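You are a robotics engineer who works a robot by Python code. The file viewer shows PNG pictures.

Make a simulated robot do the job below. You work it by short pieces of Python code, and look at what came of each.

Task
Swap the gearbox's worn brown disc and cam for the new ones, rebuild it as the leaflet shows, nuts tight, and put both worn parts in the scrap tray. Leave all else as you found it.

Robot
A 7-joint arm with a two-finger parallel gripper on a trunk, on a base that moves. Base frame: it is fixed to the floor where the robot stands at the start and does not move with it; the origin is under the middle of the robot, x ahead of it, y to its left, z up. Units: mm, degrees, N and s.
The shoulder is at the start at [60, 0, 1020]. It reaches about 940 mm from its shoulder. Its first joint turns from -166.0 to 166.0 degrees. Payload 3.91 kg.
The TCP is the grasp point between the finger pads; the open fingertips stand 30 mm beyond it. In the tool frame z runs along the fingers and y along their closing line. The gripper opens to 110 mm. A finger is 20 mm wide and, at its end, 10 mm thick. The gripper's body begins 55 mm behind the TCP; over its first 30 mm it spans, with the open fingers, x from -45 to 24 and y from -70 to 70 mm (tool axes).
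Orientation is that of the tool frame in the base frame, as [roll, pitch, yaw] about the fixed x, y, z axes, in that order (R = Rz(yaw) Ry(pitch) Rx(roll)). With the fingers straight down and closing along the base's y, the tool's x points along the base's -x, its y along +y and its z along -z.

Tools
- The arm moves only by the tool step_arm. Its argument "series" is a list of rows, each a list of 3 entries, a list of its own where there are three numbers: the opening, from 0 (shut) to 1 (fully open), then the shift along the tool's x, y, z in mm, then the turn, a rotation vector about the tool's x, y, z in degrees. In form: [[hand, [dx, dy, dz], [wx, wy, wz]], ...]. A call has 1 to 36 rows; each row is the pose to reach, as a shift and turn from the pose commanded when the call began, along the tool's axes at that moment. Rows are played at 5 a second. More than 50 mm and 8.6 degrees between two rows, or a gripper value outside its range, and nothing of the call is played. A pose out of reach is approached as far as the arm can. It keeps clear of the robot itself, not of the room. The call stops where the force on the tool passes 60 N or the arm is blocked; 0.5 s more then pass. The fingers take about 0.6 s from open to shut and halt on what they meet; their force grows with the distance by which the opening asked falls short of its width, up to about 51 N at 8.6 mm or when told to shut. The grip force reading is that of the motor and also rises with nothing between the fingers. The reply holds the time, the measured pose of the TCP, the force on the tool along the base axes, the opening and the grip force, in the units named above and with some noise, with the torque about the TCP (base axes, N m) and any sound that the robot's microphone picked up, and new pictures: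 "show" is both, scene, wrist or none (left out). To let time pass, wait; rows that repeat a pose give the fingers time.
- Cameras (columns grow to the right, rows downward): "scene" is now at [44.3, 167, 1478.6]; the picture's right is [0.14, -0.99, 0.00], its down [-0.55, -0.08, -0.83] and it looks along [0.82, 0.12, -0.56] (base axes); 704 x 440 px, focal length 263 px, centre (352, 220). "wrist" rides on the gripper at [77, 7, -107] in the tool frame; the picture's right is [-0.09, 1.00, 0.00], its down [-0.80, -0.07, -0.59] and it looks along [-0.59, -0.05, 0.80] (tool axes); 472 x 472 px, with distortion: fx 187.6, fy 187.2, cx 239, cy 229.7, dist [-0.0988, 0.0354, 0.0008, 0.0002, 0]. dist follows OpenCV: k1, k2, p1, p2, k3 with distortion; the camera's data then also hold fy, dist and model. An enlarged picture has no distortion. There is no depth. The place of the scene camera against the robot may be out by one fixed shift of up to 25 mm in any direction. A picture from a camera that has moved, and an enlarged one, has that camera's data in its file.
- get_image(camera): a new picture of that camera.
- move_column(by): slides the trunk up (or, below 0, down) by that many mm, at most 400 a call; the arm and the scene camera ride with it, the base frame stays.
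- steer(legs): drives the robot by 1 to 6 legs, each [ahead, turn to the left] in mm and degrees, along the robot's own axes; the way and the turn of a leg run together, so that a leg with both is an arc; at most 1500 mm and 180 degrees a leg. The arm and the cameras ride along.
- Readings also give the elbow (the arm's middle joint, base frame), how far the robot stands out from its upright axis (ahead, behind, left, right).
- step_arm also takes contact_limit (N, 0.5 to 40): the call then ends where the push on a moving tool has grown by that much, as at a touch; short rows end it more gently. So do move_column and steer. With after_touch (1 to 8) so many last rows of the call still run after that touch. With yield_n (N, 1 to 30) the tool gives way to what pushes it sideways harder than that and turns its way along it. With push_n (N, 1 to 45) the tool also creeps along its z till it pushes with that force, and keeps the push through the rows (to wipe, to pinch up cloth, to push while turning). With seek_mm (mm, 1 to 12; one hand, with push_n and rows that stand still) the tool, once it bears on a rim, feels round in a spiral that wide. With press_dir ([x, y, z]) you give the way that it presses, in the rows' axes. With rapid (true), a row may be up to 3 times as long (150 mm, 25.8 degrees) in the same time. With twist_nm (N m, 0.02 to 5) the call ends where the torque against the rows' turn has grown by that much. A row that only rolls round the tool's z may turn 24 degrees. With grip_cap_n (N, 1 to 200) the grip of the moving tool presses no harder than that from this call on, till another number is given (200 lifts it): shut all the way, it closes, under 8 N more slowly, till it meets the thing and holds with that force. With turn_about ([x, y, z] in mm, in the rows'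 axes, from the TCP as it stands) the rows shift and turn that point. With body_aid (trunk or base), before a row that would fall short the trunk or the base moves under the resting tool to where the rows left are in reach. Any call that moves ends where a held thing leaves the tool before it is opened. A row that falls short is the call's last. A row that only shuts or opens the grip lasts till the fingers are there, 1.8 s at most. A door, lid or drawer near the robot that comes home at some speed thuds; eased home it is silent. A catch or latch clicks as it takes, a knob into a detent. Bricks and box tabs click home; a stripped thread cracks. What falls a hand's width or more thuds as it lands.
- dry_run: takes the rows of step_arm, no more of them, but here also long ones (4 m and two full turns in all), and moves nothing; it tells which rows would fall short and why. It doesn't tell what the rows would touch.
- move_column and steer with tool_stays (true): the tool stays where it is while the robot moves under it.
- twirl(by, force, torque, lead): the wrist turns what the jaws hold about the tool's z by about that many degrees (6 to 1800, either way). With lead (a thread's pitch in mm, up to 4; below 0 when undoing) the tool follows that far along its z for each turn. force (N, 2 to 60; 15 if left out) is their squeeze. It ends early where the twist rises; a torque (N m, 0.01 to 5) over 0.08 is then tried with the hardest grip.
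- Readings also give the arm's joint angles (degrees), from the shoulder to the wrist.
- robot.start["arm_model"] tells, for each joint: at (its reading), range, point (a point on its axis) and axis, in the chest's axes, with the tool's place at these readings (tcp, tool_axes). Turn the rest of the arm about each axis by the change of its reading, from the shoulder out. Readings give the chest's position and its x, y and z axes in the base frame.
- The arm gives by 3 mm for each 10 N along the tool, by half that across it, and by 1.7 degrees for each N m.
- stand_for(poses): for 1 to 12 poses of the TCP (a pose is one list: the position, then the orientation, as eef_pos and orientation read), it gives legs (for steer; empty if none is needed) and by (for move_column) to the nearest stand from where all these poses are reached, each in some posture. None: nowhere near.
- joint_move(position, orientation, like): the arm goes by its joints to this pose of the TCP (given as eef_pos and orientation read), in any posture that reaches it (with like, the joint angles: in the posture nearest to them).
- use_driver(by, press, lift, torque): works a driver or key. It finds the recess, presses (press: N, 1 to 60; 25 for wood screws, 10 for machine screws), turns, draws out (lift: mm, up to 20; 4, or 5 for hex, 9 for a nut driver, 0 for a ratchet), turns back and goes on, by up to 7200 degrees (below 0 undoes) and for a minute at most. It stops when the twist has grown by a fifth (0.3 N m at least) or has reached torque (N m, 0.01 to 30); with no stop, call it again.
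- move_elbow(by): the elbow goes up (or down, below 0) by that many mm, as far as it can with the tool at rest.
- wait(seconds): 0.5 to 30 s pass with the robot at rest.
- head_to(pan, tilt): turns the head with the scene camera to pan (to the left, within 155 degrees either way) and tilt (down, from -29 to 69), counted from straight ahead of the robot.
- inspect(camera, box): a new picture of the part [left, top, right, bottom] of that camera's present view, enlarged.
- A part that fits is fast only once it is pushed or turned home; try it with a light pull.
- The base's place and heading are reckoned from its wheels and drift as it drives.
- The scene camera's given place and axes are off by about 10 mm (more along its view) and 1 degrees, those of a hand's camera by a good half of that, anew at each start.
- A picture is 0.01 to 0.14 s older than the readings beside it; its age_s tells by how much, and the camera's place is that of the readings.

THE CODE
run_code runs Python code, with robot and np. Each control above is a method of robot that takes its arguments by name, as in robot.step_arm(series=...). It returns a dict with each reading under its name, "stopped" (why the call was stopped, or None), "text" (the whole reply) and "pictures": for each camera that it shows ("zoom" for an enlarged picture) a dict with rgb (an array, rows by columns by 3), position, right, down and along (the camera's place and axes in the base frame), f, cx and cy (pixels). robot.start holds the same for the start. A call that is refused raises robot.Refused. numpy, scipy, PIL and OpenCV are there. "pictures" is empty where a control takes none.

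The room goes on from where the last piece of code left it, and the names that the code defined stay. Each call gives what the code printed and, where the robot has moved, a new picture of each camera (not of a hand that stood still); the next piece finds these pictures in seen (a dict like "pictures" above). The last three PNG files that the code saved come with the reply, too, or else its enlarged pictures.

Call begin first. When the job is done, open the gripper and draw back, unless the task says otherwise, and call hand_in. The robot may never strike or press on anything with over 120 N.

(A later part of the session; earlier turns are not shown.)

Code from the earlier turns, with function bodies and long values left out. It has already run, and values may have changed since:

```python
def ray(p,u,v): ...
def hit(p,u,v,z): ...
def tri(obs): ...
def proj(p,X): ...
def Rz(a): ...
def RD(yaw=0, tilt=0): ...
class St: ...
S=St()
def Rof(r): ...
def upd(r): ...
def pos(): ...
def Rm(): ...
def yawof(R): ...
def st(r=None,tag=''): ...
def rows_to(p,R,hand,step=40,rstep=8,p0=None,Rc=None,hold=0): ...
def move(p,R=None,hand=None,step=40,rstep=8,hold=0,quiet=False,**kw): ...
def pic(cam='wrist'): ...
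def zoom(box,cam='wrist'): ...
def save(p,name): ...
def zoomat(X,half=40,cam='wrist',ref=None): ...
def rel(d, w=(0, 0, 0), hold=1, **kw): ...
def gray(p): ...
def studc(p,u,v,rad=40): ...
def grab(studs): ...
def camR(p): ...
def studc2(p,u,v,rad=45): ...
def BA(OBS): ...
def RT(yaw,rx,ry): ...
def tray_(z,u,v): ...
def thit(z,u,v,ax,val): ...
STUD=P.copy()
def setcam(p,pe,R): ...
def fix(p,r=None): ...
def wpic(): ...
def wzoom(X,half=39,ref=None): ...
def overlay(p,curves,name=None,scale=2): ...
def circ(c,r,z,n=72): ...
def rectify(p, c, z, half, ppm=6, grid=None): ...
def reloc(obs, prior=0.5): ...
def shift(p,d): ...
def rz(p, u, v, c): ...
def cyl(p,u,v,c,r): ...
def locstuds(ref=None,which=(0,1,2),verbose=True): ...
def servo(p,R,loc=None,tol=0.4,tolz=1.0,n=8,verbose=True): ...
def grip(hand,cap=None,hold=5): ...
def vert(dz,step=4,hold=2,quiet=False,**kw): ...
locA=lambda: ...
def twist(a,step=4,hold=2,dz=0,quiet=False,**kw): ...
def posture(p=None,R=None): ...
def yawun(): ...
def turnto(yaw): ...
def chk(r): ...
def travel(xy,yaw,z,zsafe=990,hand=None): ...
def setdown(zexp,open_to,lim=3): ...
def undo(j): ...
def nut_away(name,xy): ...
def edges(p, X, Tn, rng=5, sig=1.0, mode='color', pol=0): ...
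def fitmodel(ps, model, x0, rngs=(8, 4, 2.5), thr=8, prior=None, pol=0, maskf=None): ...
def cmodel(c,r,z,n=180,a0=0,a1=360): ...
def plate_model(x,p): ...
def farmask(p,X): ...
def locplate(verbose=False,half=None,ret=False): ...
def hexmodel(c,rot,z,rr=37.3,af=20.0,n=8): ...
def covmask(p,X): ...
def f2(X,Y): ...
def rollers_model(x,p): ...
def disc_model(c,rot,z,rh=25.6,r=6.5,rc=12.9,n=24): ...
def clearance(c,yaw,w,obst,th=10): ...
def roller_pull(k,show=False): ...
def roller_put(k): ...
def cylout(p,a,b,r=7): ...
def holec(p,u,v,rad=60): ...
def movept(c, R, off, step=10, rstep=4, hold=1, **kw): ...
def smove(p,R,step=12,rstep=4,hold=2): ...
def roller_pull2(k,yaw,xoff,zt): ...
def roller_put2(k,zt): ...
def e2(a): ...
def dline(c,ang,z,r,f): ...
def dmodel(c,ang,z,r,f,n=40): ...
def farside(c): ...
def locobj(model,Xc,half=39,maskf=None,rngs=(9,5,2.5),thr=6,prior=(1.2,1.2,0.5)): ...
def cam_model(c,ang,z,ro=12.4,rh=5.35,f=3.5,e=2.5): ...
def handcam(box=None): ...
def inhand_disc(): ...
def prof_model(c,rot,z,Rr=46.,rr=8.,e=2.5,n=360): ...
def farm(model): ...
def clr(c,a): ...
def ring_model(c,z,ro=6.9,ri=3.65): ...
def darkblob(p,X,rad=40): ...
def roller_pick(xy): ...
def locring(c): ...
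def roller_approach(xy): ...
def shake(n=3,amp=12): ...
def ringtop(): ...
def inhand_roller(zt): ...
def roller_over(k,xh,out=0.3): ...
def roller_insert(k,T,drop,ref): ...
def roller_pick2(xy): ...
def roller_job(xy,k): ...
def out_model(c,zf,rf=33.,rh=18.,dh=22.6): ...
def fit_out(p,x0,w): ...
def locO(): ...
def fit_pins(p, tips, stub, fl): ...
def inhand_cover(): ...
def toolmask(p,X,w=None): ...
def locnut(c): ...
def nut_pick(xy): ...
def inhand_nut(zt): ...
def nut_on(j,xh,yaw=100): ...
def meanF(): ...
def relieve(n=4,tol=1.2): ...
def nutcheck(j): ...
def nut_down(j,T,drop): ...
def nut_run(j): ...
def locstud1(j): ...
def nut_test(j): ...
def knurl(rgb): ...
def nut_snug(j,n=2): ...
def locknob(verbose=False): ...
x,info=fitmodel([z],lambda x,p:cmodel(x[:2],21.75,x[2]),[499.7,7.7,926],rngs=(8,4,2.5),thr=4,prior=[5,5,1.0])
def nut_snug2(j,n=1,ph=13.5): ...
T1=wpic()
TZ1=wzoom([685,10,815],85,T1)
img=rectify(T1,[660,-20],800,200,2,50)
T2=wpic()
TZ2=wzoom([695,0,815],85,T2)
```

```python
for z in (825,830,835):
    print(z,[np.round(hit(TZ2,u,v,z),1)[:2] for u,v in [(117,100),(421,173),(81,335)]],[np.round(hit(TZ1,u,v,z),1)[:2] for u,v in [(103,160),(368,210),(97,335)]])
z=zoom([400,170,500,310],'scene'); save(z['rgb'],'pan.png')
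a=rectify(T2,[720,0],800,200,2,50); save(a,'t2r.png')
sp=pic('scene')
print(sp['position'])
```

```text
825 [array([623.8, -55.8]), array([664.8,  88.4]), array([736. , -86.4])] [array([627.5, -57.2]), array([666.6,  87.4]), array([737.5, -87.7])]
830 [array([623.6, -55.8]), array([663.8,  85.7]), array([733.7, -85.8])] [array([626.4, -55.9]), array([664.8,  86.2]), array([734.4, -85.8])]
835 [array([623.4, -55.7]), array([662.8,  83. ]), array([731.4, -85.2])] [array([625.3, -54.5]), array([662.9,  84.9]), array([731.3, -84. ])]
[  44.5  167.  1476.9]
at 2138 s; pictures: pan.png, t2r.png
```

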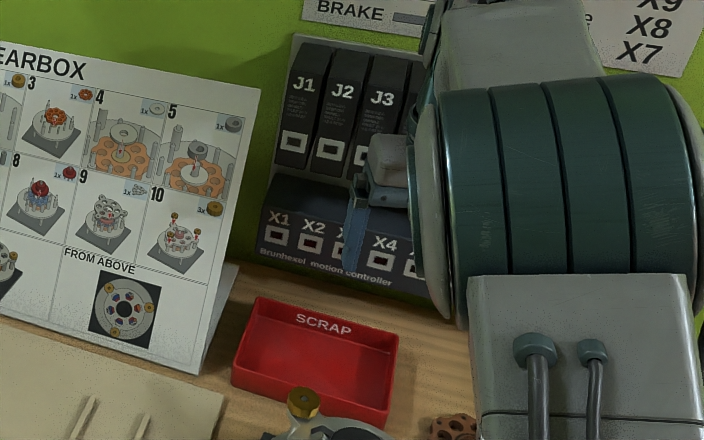

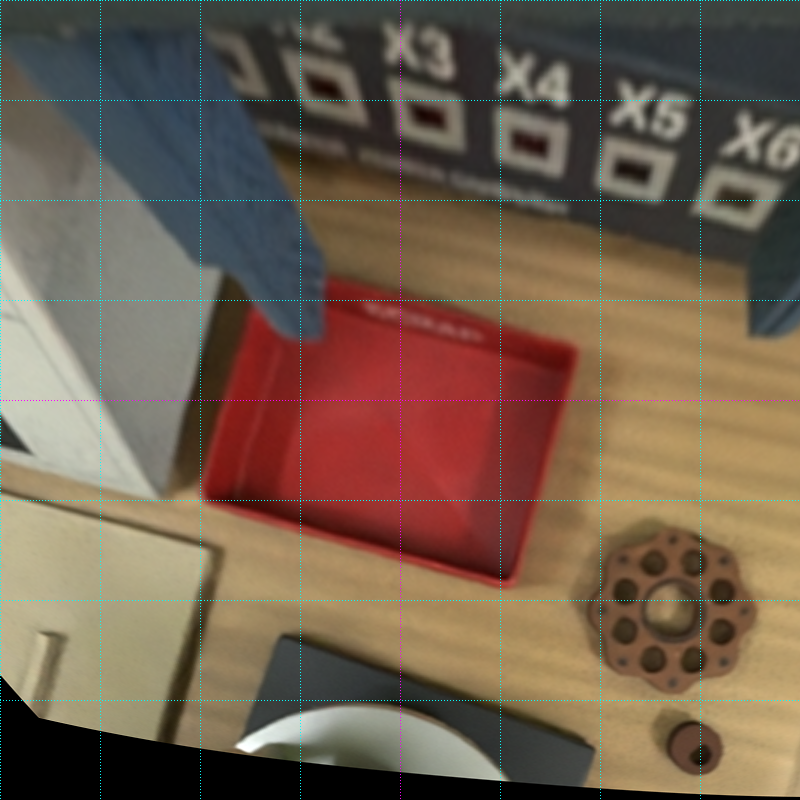

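```python
TC=np.array([699.2,0.1]); TU=np.array([0.9636,-0.2672]); TV=np.array([0.2672,0.9636])
chk(move([616,-135,985],RD(0),hand=0.88,hold=1,quiet=True,step=25))
chk(move([616,-135,880],RD(0),hold=3,step=15))
ref=wpic(); z=wzoom([616,-135,808],65,ref)
x,info=fitmodel([z],lambda x,p:cmodel(x[:2],12.8,810),[615.5,-135],rngs=(12,6,2.5),thr=5,maskf=toolmask)
print(x,info,ref['pe']); WD=x.copy()
overlay(z,[circ(x,12.8,810),circ(x,40,810)],'k.png')
save(rectify(z,x,810,60,6,10),'kr.png')
```

```text
t 2142.4 p [619.2, -136.5, 880.3] yaw 0.0 z [-0.002, -0.0, -1.0] F [-0.2, -0.5, 0.3] T [-0.01, -0.01, 0.01] w 96.5 g 0.0  
Traceback (most recent call last):
  File "code127", line 5, in <module>
    ref=wpic(); z=wzoom([616,-135,808],65,ref)
  File "code15", line 11, in wpic
    def wpic(): return fix(pic('wrist'))
                       ~~~^^^^^^^^^^^^^^
  File "code15", line 10, in fix
    return setcam(p,pe,R)
  File "code15", line 5, in setcam
    q.update(position=pe+R@TC,right=Rc[:,0],down=Rc[:,1],along=Rc[:,2],pe=np.array(pe),R=R)
                         ~^~~
ValueError: matmul: Input operand 1 has a mismatch in its core dimension 0, with gufunc signature (n?,k),(k,m?)->(n?,m?) (size 2 is different from 3)
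at 2142 s; pictures: scene, wrist
```

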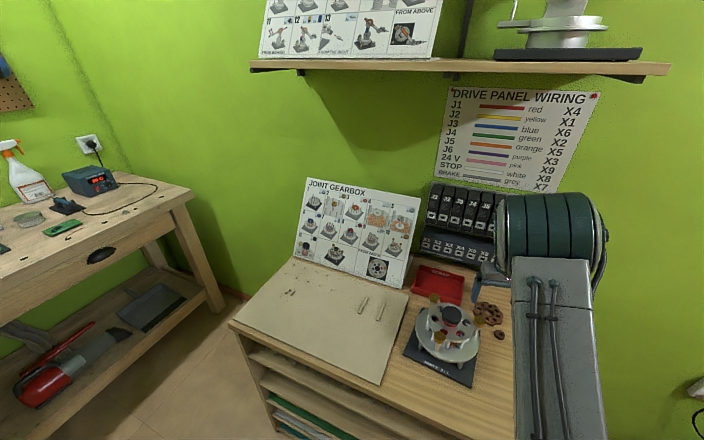

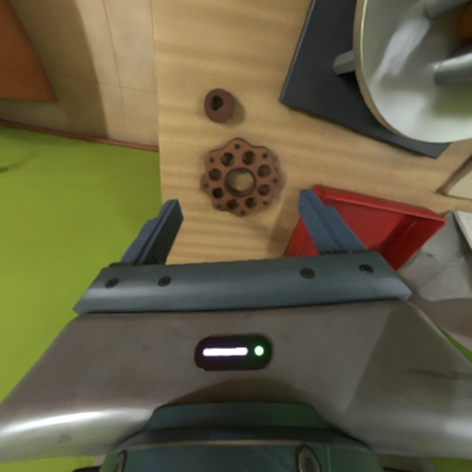

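```python
TRAY=np.array([699.2,0.1])
TC=T1['R'].T@(T1['position']-T1['pe']); print(TC, T2['R'].T@(T2['position']-T2['pe']))
ref=wpic(); z=wzoom([616,-135,808],65,ref)
x,info=fitmodel([z],lambda x,p:cmodel(x[:2],12.8,810),[615.5,-135],rngs=(12,6,2.5),thr=5,maskf=toolmask)
print(x,info,ref['pe']); WD=x.copy()
overlay(z,[circ(x,12.8,810),circ(x,40,810)],'k.png')
save(rectify(z,x,810,60,6,10),'kr.png')
```

```text
[  74.8     5.55 -105.7 ] [  74.8     5.55 -105.7 ]
[ 613.14 -135.48] {'n': 136, 'inl': 49, 'med': 1.06} [ 619.29 -136.19  880.13]
at 2142 s; pictures: k.png, kr.png
```

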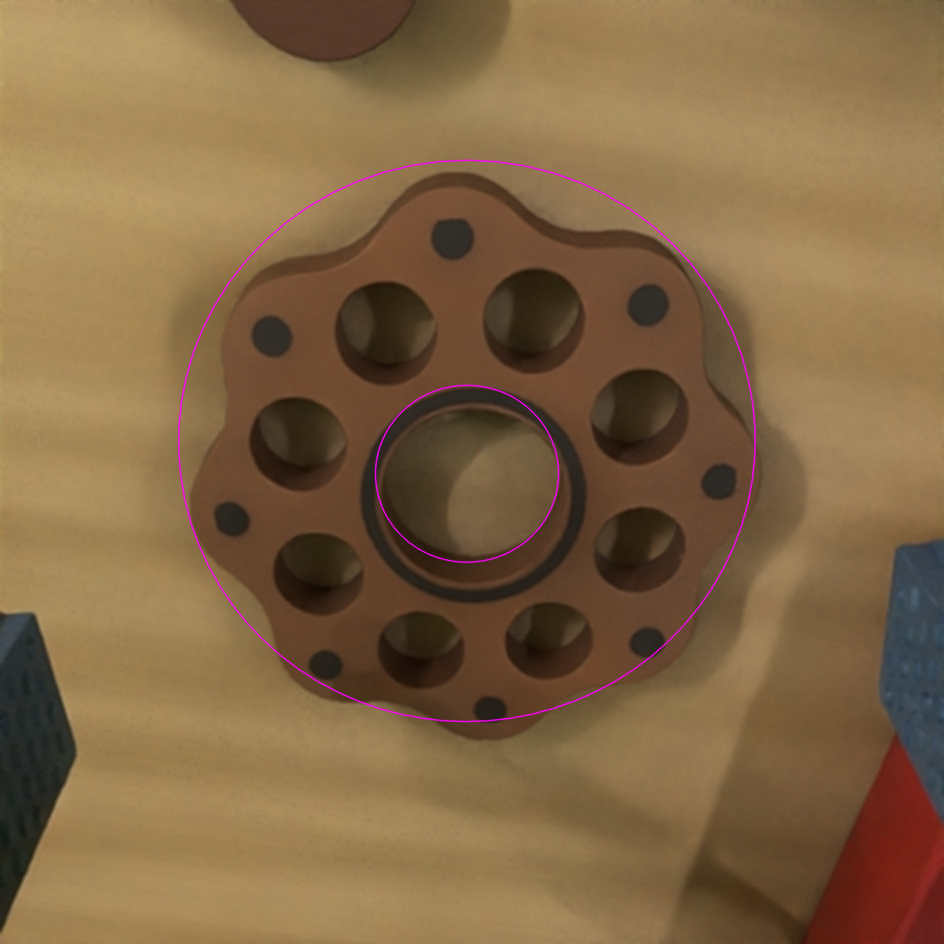

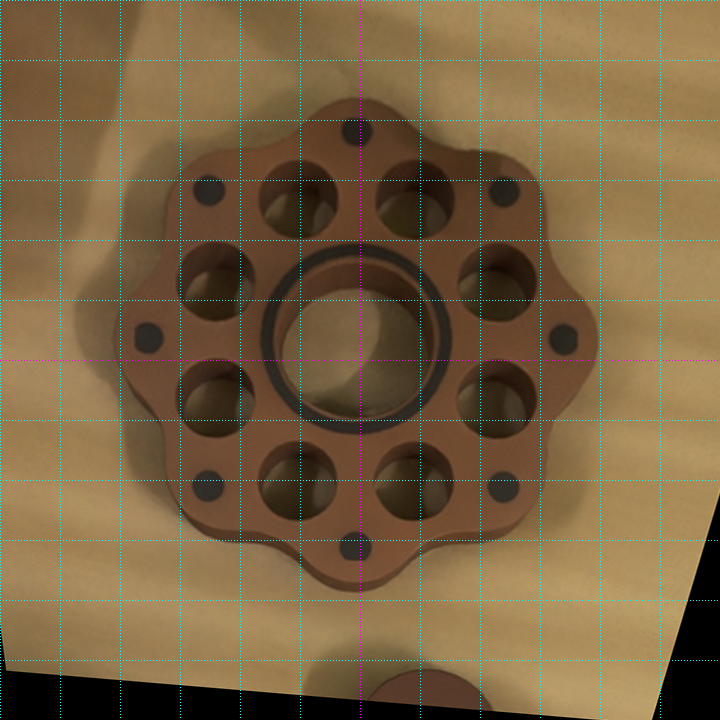

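```python
WD=np.array([616.6,-134.8])
chk(move([*WD,852],RD(0),hand=0.84,hold=3,step=8))
chk(move([*WD,846],RD(0),hold=3,step=8))
p=wpic(); print(p['pe'])
e=WD-p['pe'][:2]
if np.linalg.norm(e)>0.8: rel([*e,0],hold=2)
r=vert(-9,step=1.5,contact_limit=4)
r=vert(-10,step=0.8,contact_limit=3)
r=vert(0.7,step=0.7)
p=wpic(); print(p['pe'])
save(wzoom([*WD,808],85,p)['rgb'],'k.png')
```

```text
t 2143.8 p [615.7, -133.1, 851.1] yaw 0.0 z [-0.003, -0.0, -1.0] F [0.7, -0.1, 0.3] T [-0.01, -0.05, 0.01] w 92.5 g 0.1  
 t 2144.7 p [616.6, -135.8, 846.2] yaw 0.1 z [0.007, -0.002, -1.0] F [-0.8, 0.5, 0.0] T [0.01, 0.05, -0.02] w 92.5 g 0.1  
[ 617.22 -135.97  846.78]
vert t 2147.2 p [615.4, -133.9, 837.0] yaw 0.1 z [0.007, -0.002, -1.0] F [-0.5, -0.3, 0.1] T [0.02, -0.02, 0.0] w 92.5 g 0.0  
vert t 2150.6 p [615.2, -132.8, 830.1] yaw 0.1 z [0.007, -0.002, -1.0] F [-0.1, 0.6, 0.7] T [-0.03, -0.01, 0.02] w 92.5 g 0.0 STOP:stopped in row 14: the force on the tool changed by as much as was asked; the commanded pose now lies on the row's line, as far along as the tool got 
vert t 2151.2 p [615.2, -132.8, 830.1] yaw 0.1 z [0.007, -0.002, -1.0] F [0.0, 0.4, 1.6] T [0.0, 0.03, 0.0] w 92.5 g 0.1  
[ 615.27 -132.77  829.68]
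at 2151 s; pictures: scene, wrist, k.png
```

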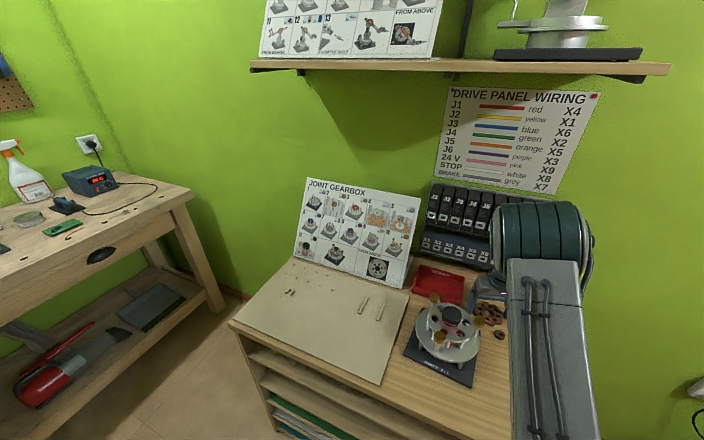

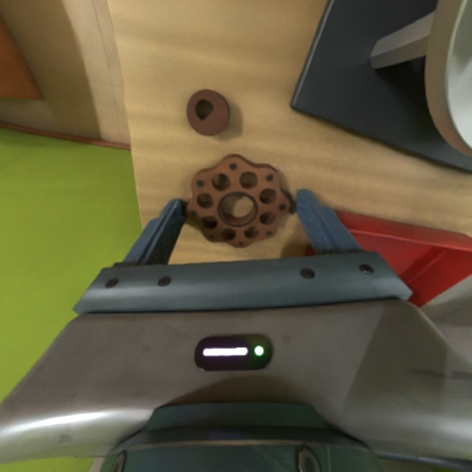

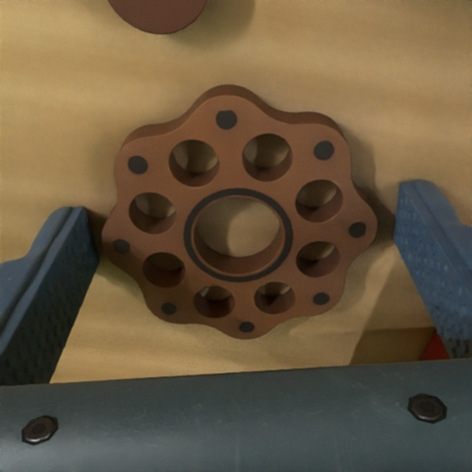

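```python
rel([0,0,1.0],hold=2)
rel([1.0,-1.3,0],hold=2); print(pos())
grip(0,28,8)
print(wpic()['pe'])
chk(vert(10,step=2)); chk(vert(45,step=6))
hc=handcam([150,120,330,300])
save(rectify(hc,[0,0],-21,75,5,10),'kr.png'); save(hc['rgb'],'k.png')
```

```text
[ 616.1 -134.7  832. ]
grip t 2155.2 p [616.3, -134.8, 831.7] yaw 0.1 z [0.007, -0.002, -1.0] F [-0.4, -0.2, 0.2] T [0.0, 0.0, 0.04] w 79.7 g 24.5  
[ 616.87 -134.27  831.53]
vert t 2156.7 p [617.5, -134.8, 841.6] yaw 0.1 z [0.007, -0.002, -1.0] F [0.4, 0.0, -0.8] T [0.0, -0.02, 0.0] w 79.7 g 24.2  
vert t 2158.8 p [618.3, -134.5, 885.9] yaw 0.1 z [0.007, -0.002, -1.0] F [-0.4, -0.1, 0.3] T [0.01, 0.04, -0.02] w 79.7 g 24.1
at 2159 s; pictures: scene, wrist, kr.png, k.png
```

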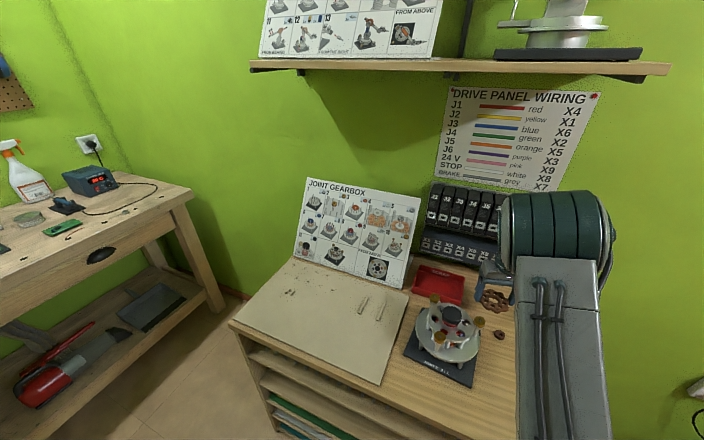

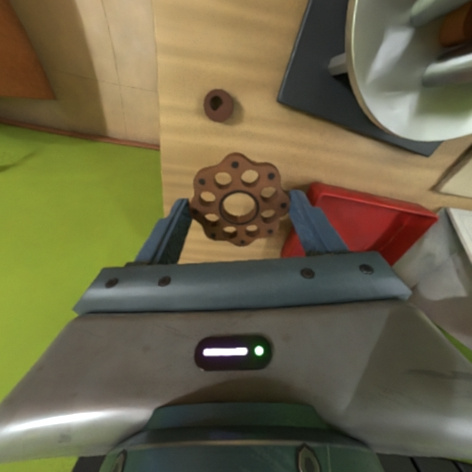

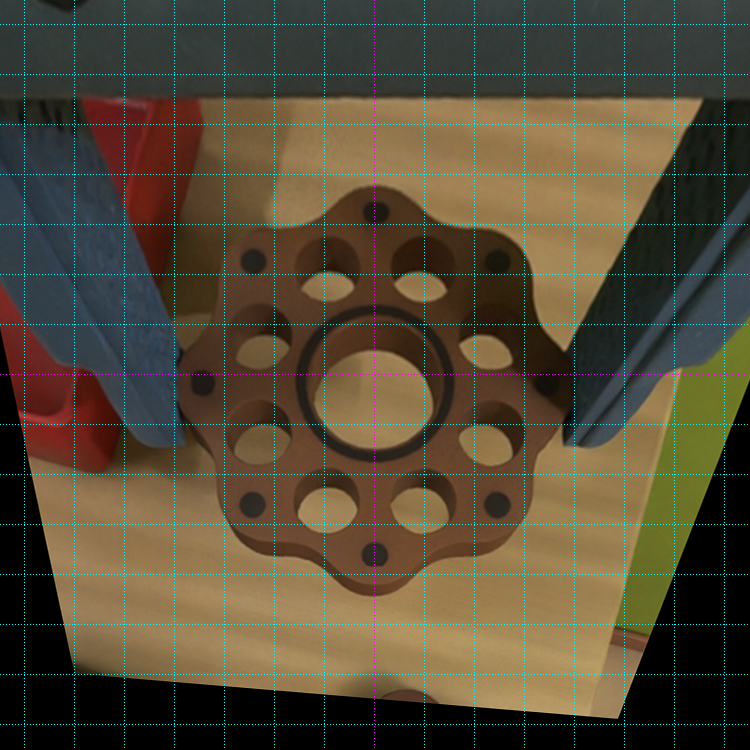

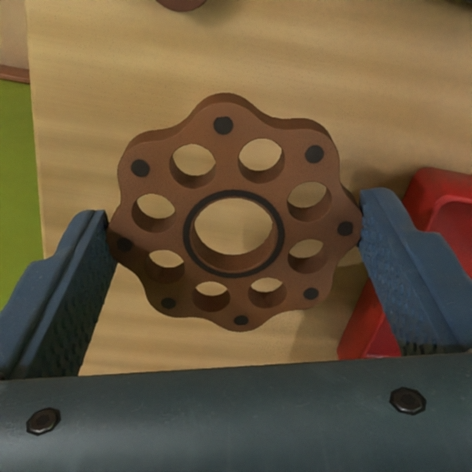

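```python
tp=TRAY+8.3*TU+2.5*TV
chk(smove([618,-134.5,915],RD(0),step=10))
chk(smove([*tp,915],RD(-15.5),step=12))
chk(smove([*tp,875],RD(-15.5),step=8))
p=wpic(); print(p['pe'],tp)
z=wzoom([*TRAY,820],130,p)
cs=[TRAY+a*56.5*TU+b*73.5*TV for a,b in [(-1,-1),(-1,1),(1,1),(1,-1),(-1,-1)]]
rim=np.vstack([np.c_[np.linspace(cs[i],cs[i+1],30),np.full(30,830)] for i in range(4)])
overlay(z,[rim,circ(p['pe'][:2]-1.5*TU,40,830)],'k.png')
save(zoom([385,215,495,325],'scene')['rgb'],'s.png')
```

```text
t 2160.0 p [615.6, -133.5, 915.9] yaw -0.1 z [-0.0, -0.002, -1.0] F [-0.8, -0.5, -0.4] T [0.01, 0.0, -0.01] w 79.7 g 24.6  
 t 2163.2 p [708.1, -2.0, 915.7] yaw -15.4 z [0.001, 0.009, -1.0] F [0.1, -0.3, -0.9] T [0.0, -0.04, 0.01] w 79.7 g 23.8  
 t 2164.9 p [708.3, 0.1, 874.1] yaw -15.4 z [0.001, -0.002, -1.0] F [0.7, -0.6, 0.6] T [0.02, -0.01, 0.0] w 79.7 g 24.0  
[708.7   -0.46 873.67] [707.87   0.29]
at 2165 s; pictures: scene, wrist, k.png, s.png
```

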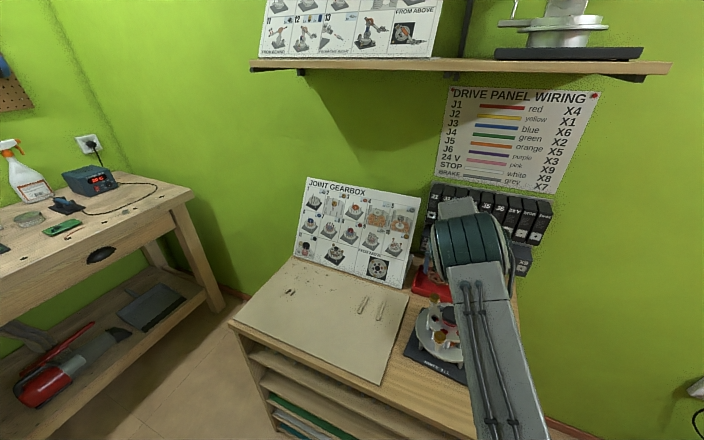

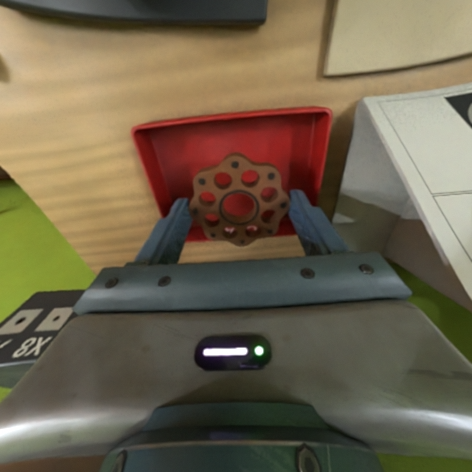

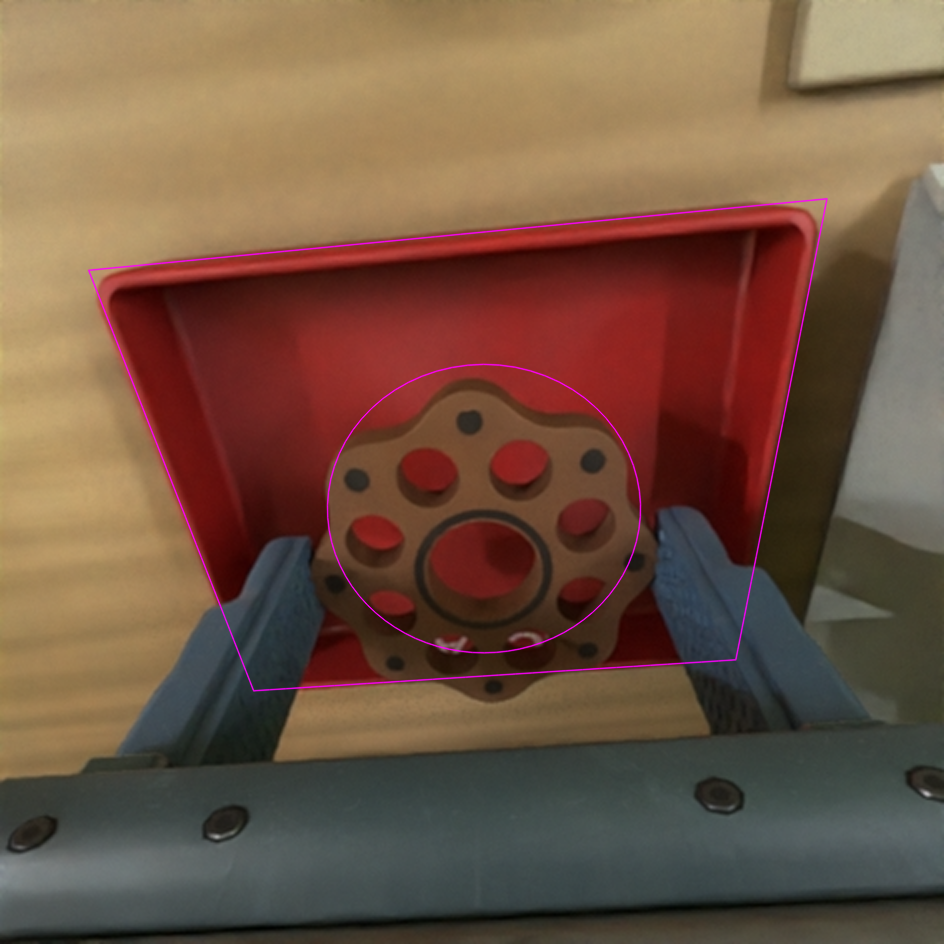

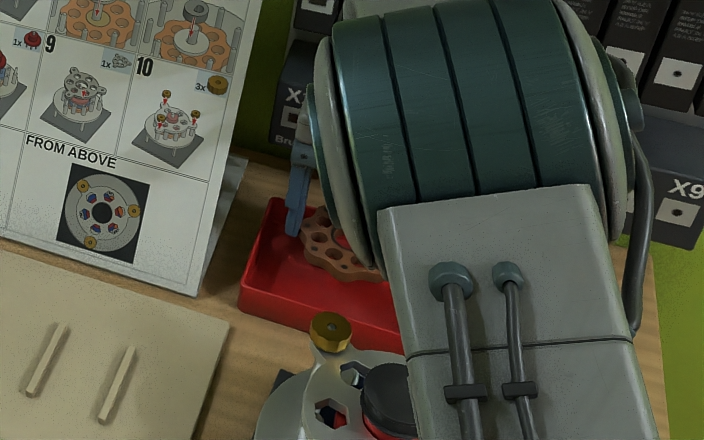

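```python
r=vert(-20,step=2.5,contact_limit=3)
if not r['stopped']:
    p=wpic(); e=tp-p['pe'][:2]; print(p['pe'],e)
    if np.linalg.norm(e)>1.2: rel([*(e*0.8),0],hold=2)
    r=vert(-12,step=2,contact_limit=3)
if not r['stopped']:
    r=vert(-13,step=0.7,contact_limit=3)
p=wpic(); print(p['pe'])
save(wzoom([*TRAY,815],150,p)['rgb'],'k.png')
```

```text
vert t 2167.1 p [709.1, 0.4, 854.5] yaw -15.4 z [0.001, -0.002, -1.0] F [1.6, 0.1, -0.8] T [-0.01, -0.01, 0.0] w 79.7 g 24.2  
[709.1    0.64 854.67] [-1.23 -0.34]
vert t 2169.6 p [707.3, 1.7, 843.3] yaw -15.4 z [0.001, -0.002, -1.0] F [0.6, -0.4, -0.2] T [0.03, 0.03, 0.0] w 79.7 g 24.5  
vert t 2173.2 p [708.4, 0.8, 835.2] yaw -15.4 z [0.001, -0.002, -1.0] F [-0.1, 0.1, 1.6] T [0.0, -0.03, 0.04] w 79.7 g 23.9 STOP:stopped in row 15: the force on the tool changed by as much as was asked; the commanded pose now lies on the row's line, as far along as the tool got 
[708.     0.54 835.47]
at 2173 s; pictures: scene, wrist, k.png
```

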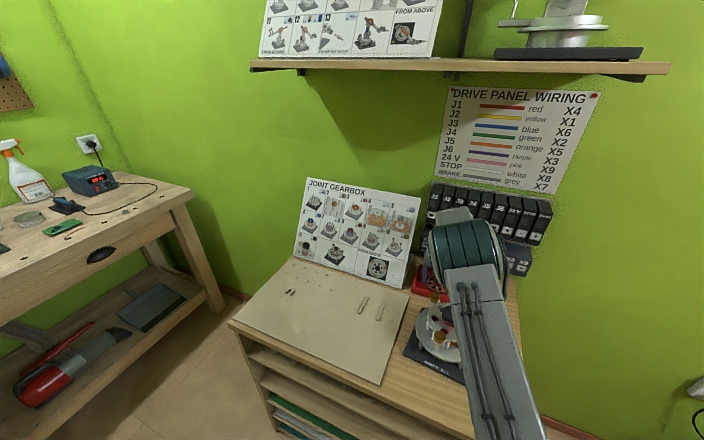

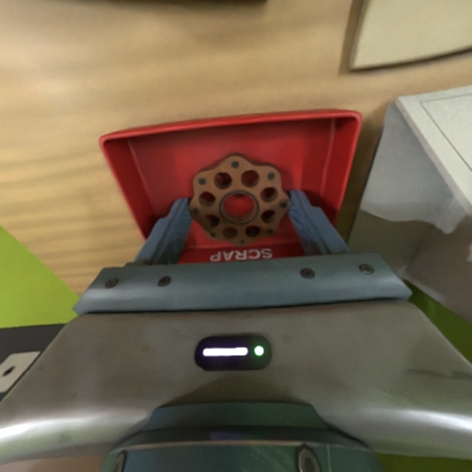

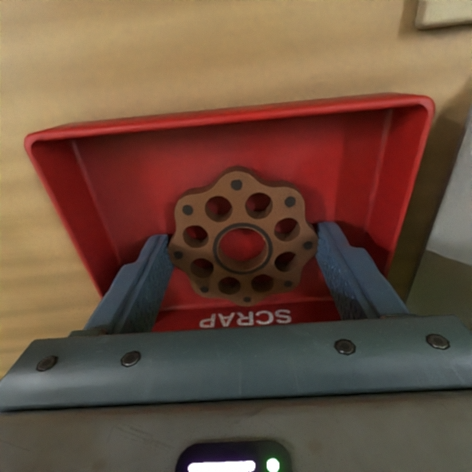

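```python
r=vert(0.5,step=0.5)
grip(0.775,hold=5)
chk(vert(15,step=2.5,contact_limit=4)); chk(vert(65,step=8))
p=wpic(); z=wzoom([*TRAY,812],105,p)
save(rectify(z,TRAY,813,100,4,10),'kr.png')
```

```text
vert t 2173.8 p [706.6, -0.1, 837.0] yaw -15.4 z [0.001, -0.002, -1.0] F [-0.9, -0.4, 0.2] T [0.01, 0.0, 0.02] w 79.7 g 24.1  
grip t 2175.2 p [706.2, 0.9, 837.1] yaw -15.5 z [0.001, -0.004, -1.0] F [0.1, -0.6, 0.6] T [0.0, -0.03, -0.01] w 85.8 g 0.1  
vert t 2177.0 p [707.9, 1.0, 851.4] yaw -15.5 z [0.001, -0.004, -1.0] F [-1.9, 0.0, 0.2] T [-0.02, -0.01, 0.05] w 85.8 g 0.1  
vert t 2179.4 p [707.6, 2.1, 915.3] yaw -15.5 z [0.001, -0.004, -1.0] F [0.3, -0.7, 0.1] T [0.01, -0.02, 0.02] w 85.8 g 0.0
at 2179 s; pictures: scene, wrist, kr.png
```

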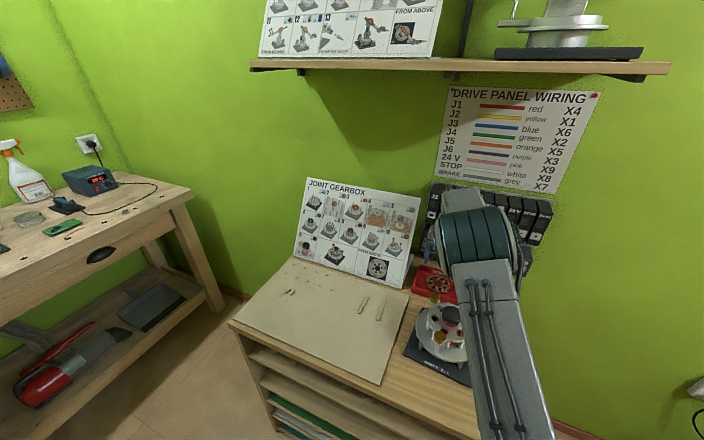

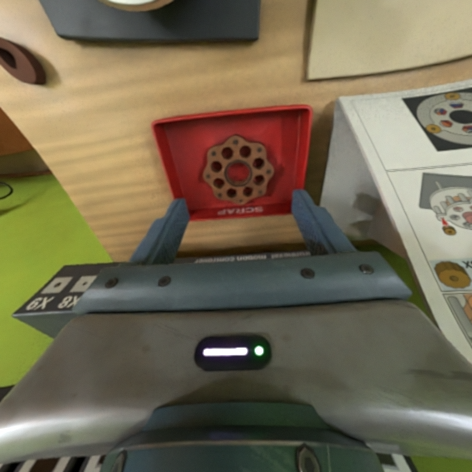

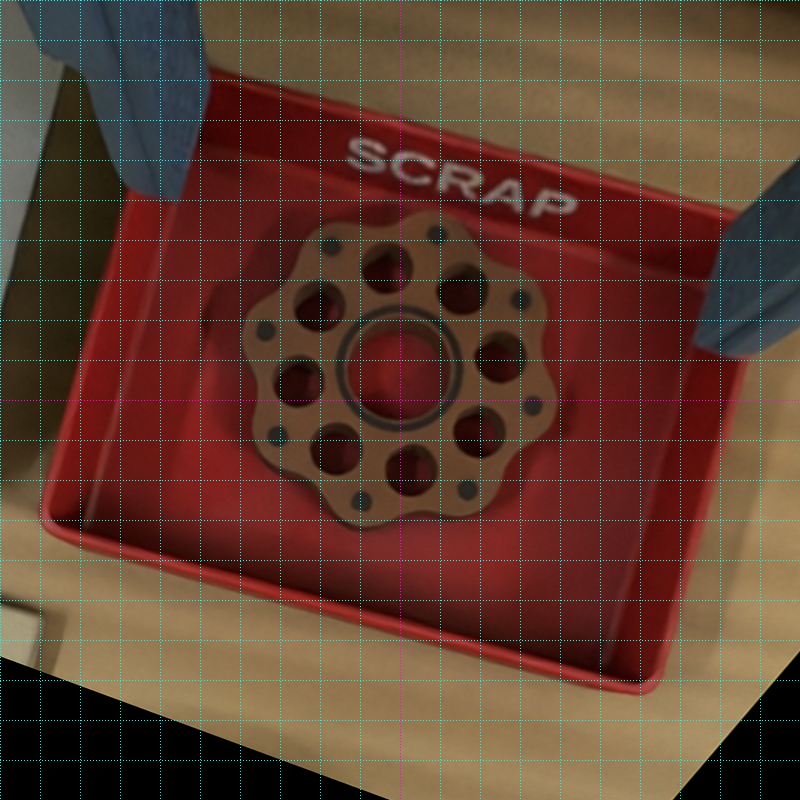

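```python
def clear(u,v,a):
    c=np.array([u,v]); t=np.radians(a); yv=np.array([-np.sin(t),np.cos(t)]); xv=np.array([np.cos(t),np.sin(t)])
    hi=np.array([c+s*35*yv+k*10*xv for s in(-1,1) for k in(-1,1)])
    lo=np.array([c+s*yv+k*xv for s in np.linspace(-28,28,15) for k in(-10,10)])
    w=min((53.5-abs(hi[:,0])).min(),(70.5-abs(hi[:,1])).min(),53.5-abs(u)-12.5,70.5-abs(v)-12.5)
    d=min(np.linalg.norm(lo-[7.7,2.2],axis=1).min()-40,np.linalg.norm(c-[7.7,2.2])-52.5)
    return min(w,d)
for a in (0,15,30,45,60,75,90):
    b=max(((clear(u,v,a),u,v) for u in range(-42,5) for v in range(-58,-20))); print(a,np.round(b,1))
chk(move([700,-10,960],RD(-15.5),hand=0.4,hold=0,quiet=True,step=20))
chk(move([620,-146,960],RD(0),hold=0,quiet=True,step=25))
chk(move([549.5,-146,960],RD(0),hold=1,quiet=True,step=20))
chk(move([549.5,-146,870],RD(0),hold=3,step=12))
ref=wpic(); z=wzoom([549.5,-146,806],40,ref)
x,info=fitmodel([z],lambda x,p:cmodel(x[:2],12.3,810),[549.5,-146],rngs=(14,6,2.5),thr=5,maskf=toolmask)
print(x,info,ref['pe']); WC=x.copy()
overlay(z,[circ(x,12.3,810),circ(x,12.3,800)],'k.png')
```

```text
0 [ -0.2 -41.  -35. ]
15 [ -0.2 -35.  -31. ]
30 [ -0.8 -28.  -36. ]
45 [ -1.3 -22.  -40. ]
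60 [  0.2 -18.  -44. ]
75 [  2.8 -14.  -49. ]
90 [  5.  -9. -53.]
 t 2186.3 p [548.4, -145.0, 869.1] yaw -0.1 z [0.0, 0.003, -1.0] F [0.2, -0.2, -0.1] T [0.0, -0.01, -0.04] w 44.3 g 0.0  
[ 547.9  -146.34] {'n': 152, 'inl': 127, 'med': 0.27} [ 549.08 -145.02  868.89]
at 2186 s; pictures: scene, wrist, k.png
```

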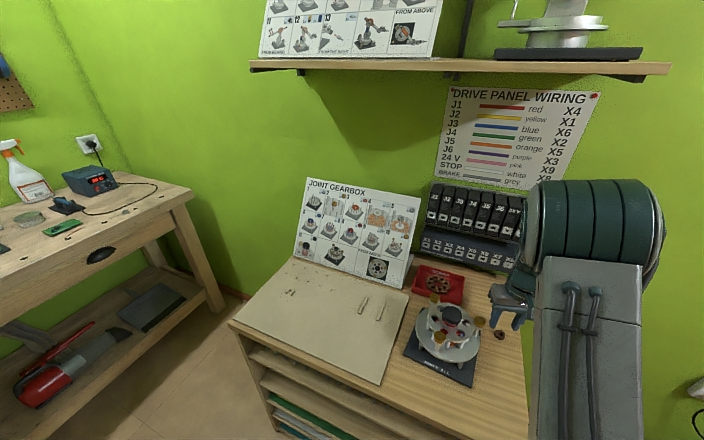

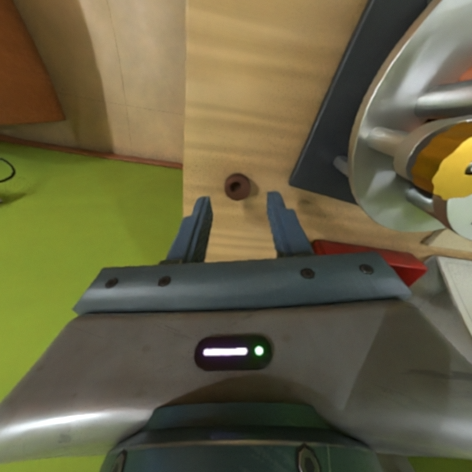

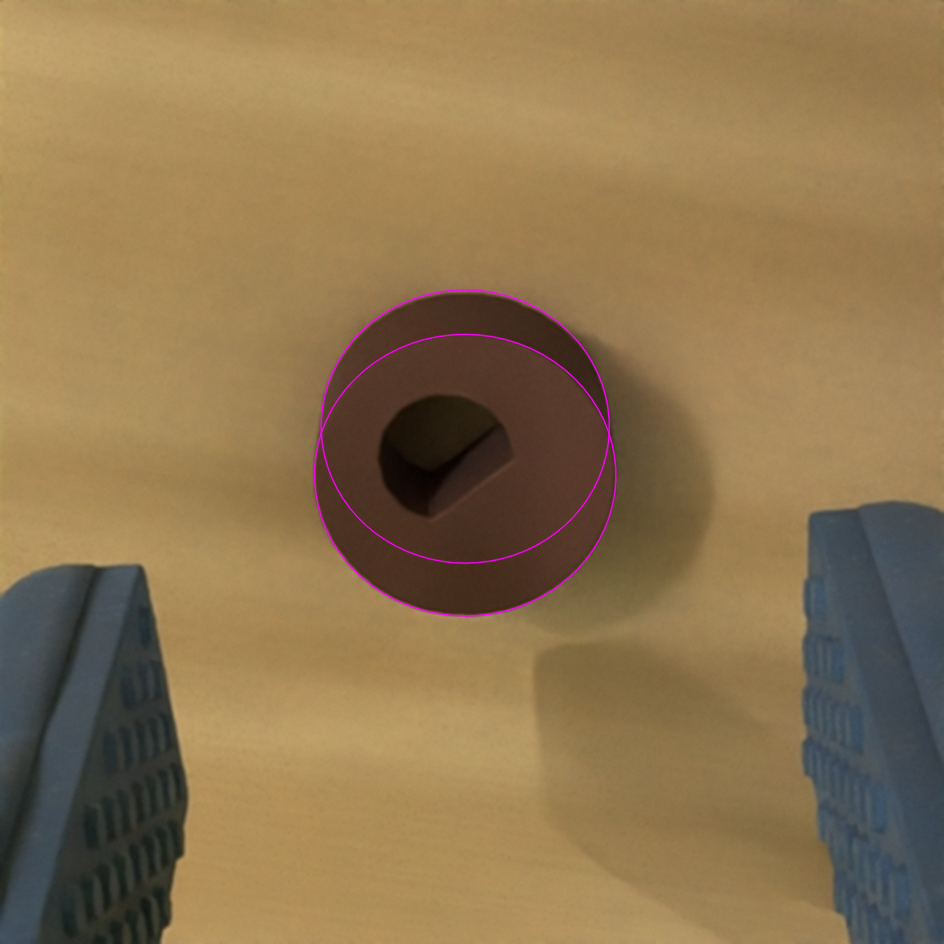

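```python
def loccam(verbose=False):
    ref=wpic(); z=wzoom([*WC,806],42,ref)
    x,info=fitmodel([z],lambda x,p:cmodel(WC-x[:2],12.4,810),[0,0],rngs=(14,6,2.5),thr=5,maskf=toolmask)
    if verbose: print(x,info)
    S.kz=shift(z,np.r_[x,0]); return shift(ref,np.r_[x,0])
r=vert(-24,step=3,contact_limit=4)
assert not r['stopped']
ref=servo([*WC,844],RD(0),loccam,tol=0.6,tolz=2,n=5)
r=vert(-7,step=1.5,contact_limit=4)
r=vert(-10,step=0.8,contact_limit=3)
r=vert(1.0,step=1.0)
ref=loccam(True); print(ref['pe'])
overlay(S.kz,[circ(WC,12.4,810)],'k.png')
```

```text
vert t 2188.7 p [546.8, -146.1, 845.4] yaw -0.1 z [0.0, 0.003, -1.0] F [0.3, -0.1, 0.2] T [0.04, -0.03, -0.03] w 44.3 g 0.1  
servo 4 pe [ 548.16 -146.05  843.56] err [-0.26 -0.29  0.44] rot [-0.3 -0.1  0.2]
vert t 2193.1 p [545.6, -146.4, 836.0] yaw -0.2 z [-0.002, 0.005, -1.0] F [0.5, 0.5, -0.6] T [-0.01, 0.02, 0.01] w 44.3 g 0.0  
vert t 2196.0 p [547.0, -147.3, 830.4] yaw -0.2 z [-0.002, 0.005, -1.0] F [0.1, 0.2, 0.3] T [-0.02, 0.0, 0.03] w 44.3 g 0.2 STOP:stopped in row 12: the force on the tool changed by as much as was asked; the commanded pose now lies on the row's line, as far along as the tool got 
vert t 2196.6 p [546.5, -146.2, 831.9] yaw -0.3 z [-0.002, 0.005, -1.0] F [0.0, -0.1, 0.9] T [-0.02, 0.0, -0.02] w 44.3 g 0.0  
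[ 0.68 -0.01] {'n': 133, 'inl': 82, 'med': 0.32}
[ 547.05 -146.27  831.61]
at 2197 s; pictures: scene, wrist, k.png
```

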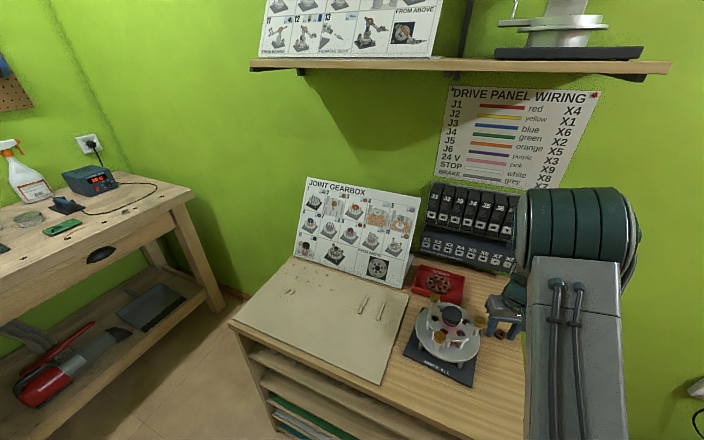

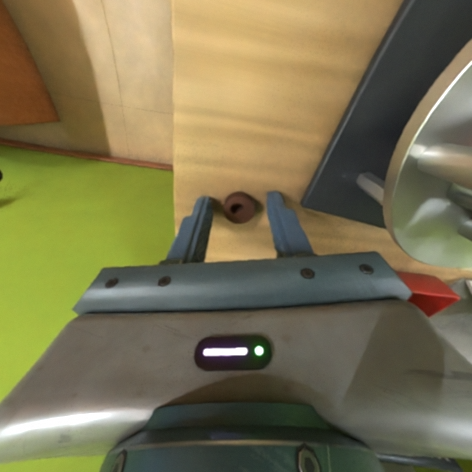

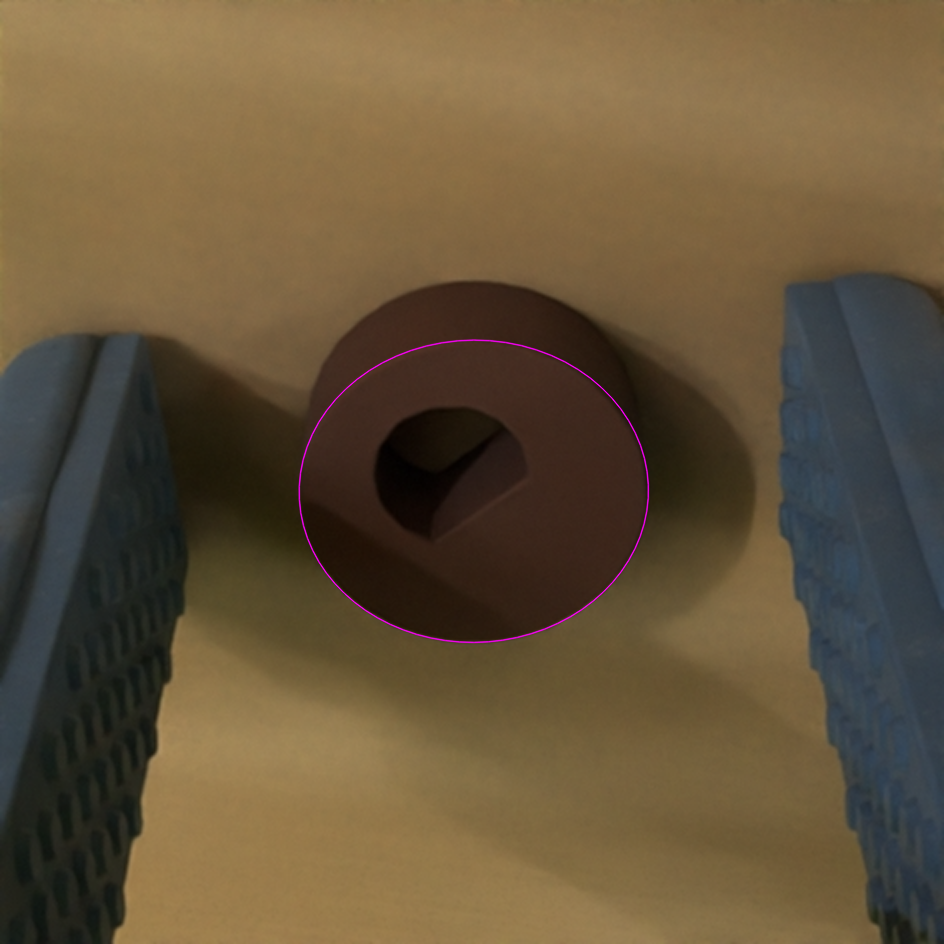

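```python
grip(0,25,8)
chk(vert(10,step=2)); chk(vert(110,step=7))
hc=handcam()
x,info=fitmodel([hc],lambda x,p:cmodel(x[:2],12.4,-21.3),[0,0],rngs=(14,6,2.5),thr=4)
print(x,info); CH=x.copy()
overlay(hc,[circ(x,12.4,-21.3)],'k.png')
cp=TRAY-11*TU-53*TV; print(cp)
rows=rows_to([*cp,950],RD(74.5),0,40,8); d=robot.dry_run(series=rows[:36]); print(d['text'][:500])
print(upd(robot.wait(seconds=0.5))['text'])
```

```text
grip t 2199.2 p [546.7, -146.2, 831.8] yaw -0.3 z [-0.002, 0.005, -1.0] F [-0.5, -0.1, 1.0] T [0.0, -0.04, -0.02] w 23.6 g 23.4  
vert t 2200.7 p [548.1, -146.0, 841.1] yaw -0.3 z [-0.002, 0.005, -1.0] F [0.1, 1.7, -0.5] T [-0.01, 0.01, -0.02] w 23.6 g 22.9  
vert t 2204.4 p [547.3, -146.1, 950.4] yaw -0.3 z [-0.002, 0.005, -1.0] F [0.9, 0.1, 0.9] T [0.03, 0.04, 0.04] w 23.6 g 23.5  
[0.6  0.01] {'n': 155, 'inl': 109, 'med': 0.49}
[674.44 -48.03]
every row is in reach
clock: 2204.9
eef_pos: [547.2, -146.1, 950.3]
orientation: [179.7, -0.1, 179.7]
ft_force: [0.3, 0.5, -0.3]
mean force: [0.5, 0.23, -0.29]
ft_torque: [-0.03, 0.01, -0.02]
width: 23.6
grasp_force: 23.2
joint angles: [-2.0, 29.2, -24.7, 100.1, 14.8, 54.0, -28.5]
elbow: [275.9, -8.8, 1330.6]
trunk travel left (down, up): [-462.0, 148.0]
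robot x, y, heading: [4.0, 2.0, 0.0]
stands out: [605.0, 250.0, 258.0, 258.0]
chest position: [0.4, -0.4, 1017.3]
chest axes: [[1.0, 0.0, -0.0001], [0.0, 1.0, 0.0], [0.0001, 0.0, 1.0]]
head pan, tilt: [8.0, 33.8]
at 2205 s; pictures: scene, wrist, k.png
```

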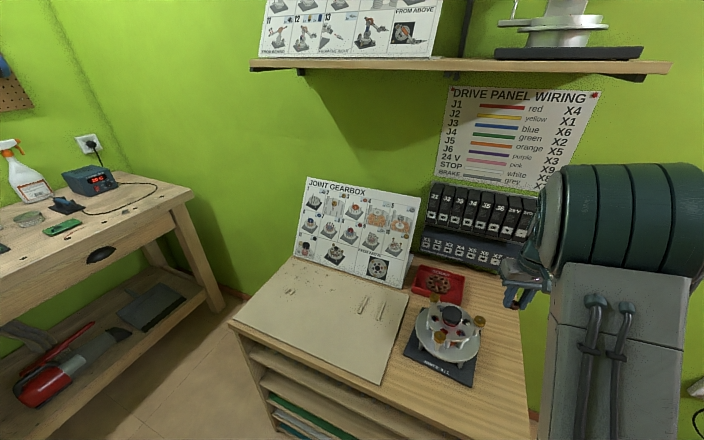

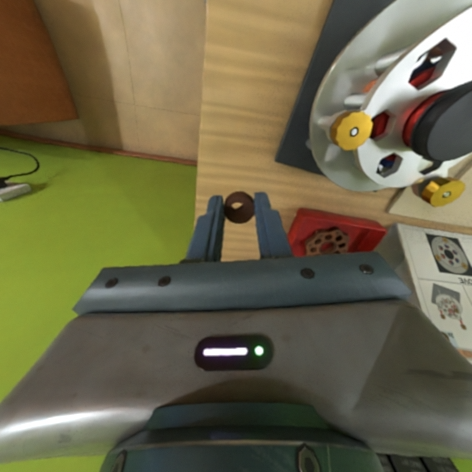

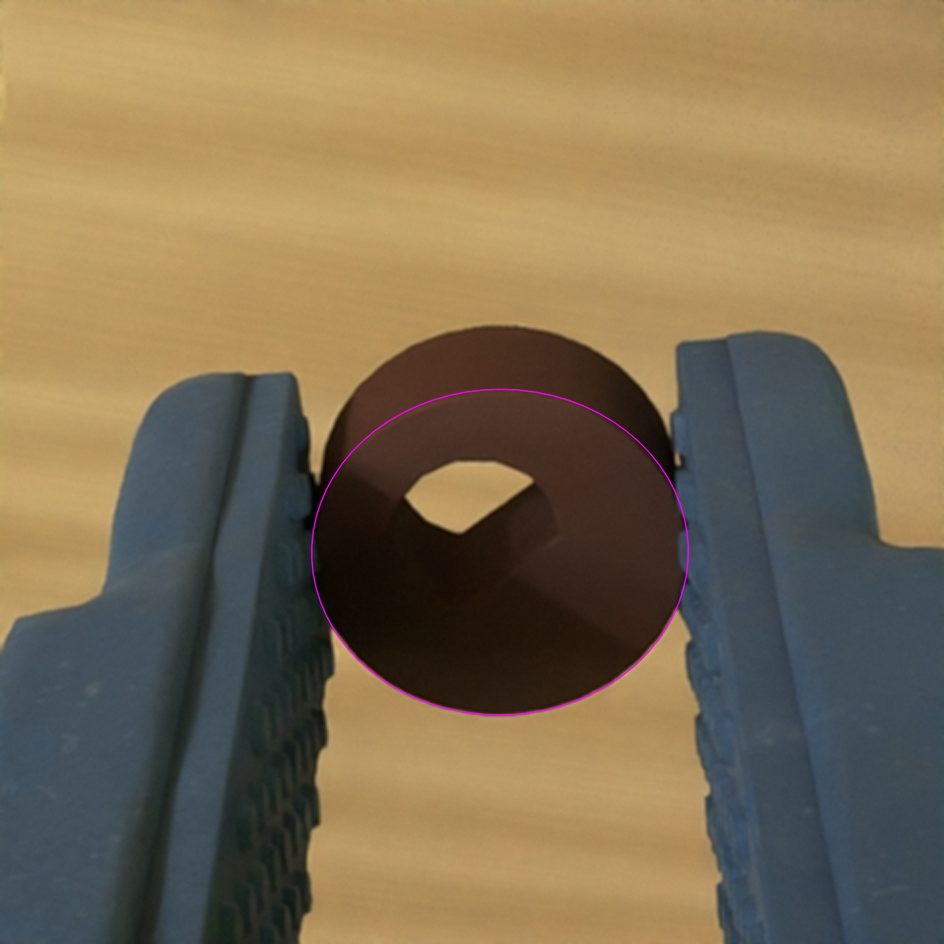

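```python
cp=TRAY-11*TU-53.5*TV
chk(smove([630,-110,950],RD(20),step=12))
chk(smove([*cp,940],RD(74.5),step=12,rstep=5))
chk(smove([*cp,875],RD(74.5),step=8))
p=wpic(); print(p['pe'],cp)
z=wzoom([*(TRAY-20*TV),820],130,p)
def rect(c,du,dv,z):
    cs=[np.array(c)+a*du*TU+b*dv*TV for a,b in [(-1,-1),(-1,1),(1,1),(1,-1),(-1,-1)]]
    return np.vstack([np.c_[np.linspace(cs[i],cs[i+1],30),np.full(30,z)] for i in range(4)])
overlay(z,[rim,circ([707.2,0.2],40,813),circ(p['pe'][:2],12.5,803),rect(p['pe'][:2],35,10,830)],'k.png')
```

```text
t 2207.3 p [629.5, -110.1, 950.7] yaw 20.4 z [0.001, -0.003, -1.0] F [-0.3, 0.7, 0.1] T [0.01, 0.01, -0.01] w 23.6 g 23.1  
 t 2210.0 p [673.4, -49.1, 940.6] yaw 74.3 z [-0.003, 0.003, -1.0] F [0.0, 0.7, 0.2] T [0.0, -0.01, -0.01] w 23.6 g 22.9  
 t 2212.4 p [676.1, -47.0, 875.0] yaw 74.7 z [0.008, 0.003, -1.0] F [-0.2, -0.3, -0.3] T [0.0, 0.01, -0.03] w 23.6 g 23.6  
[676.72 -47.17 874.58] [674.31 -48.51]
at 2212 s; pictures: scene, wrist, k.png
```

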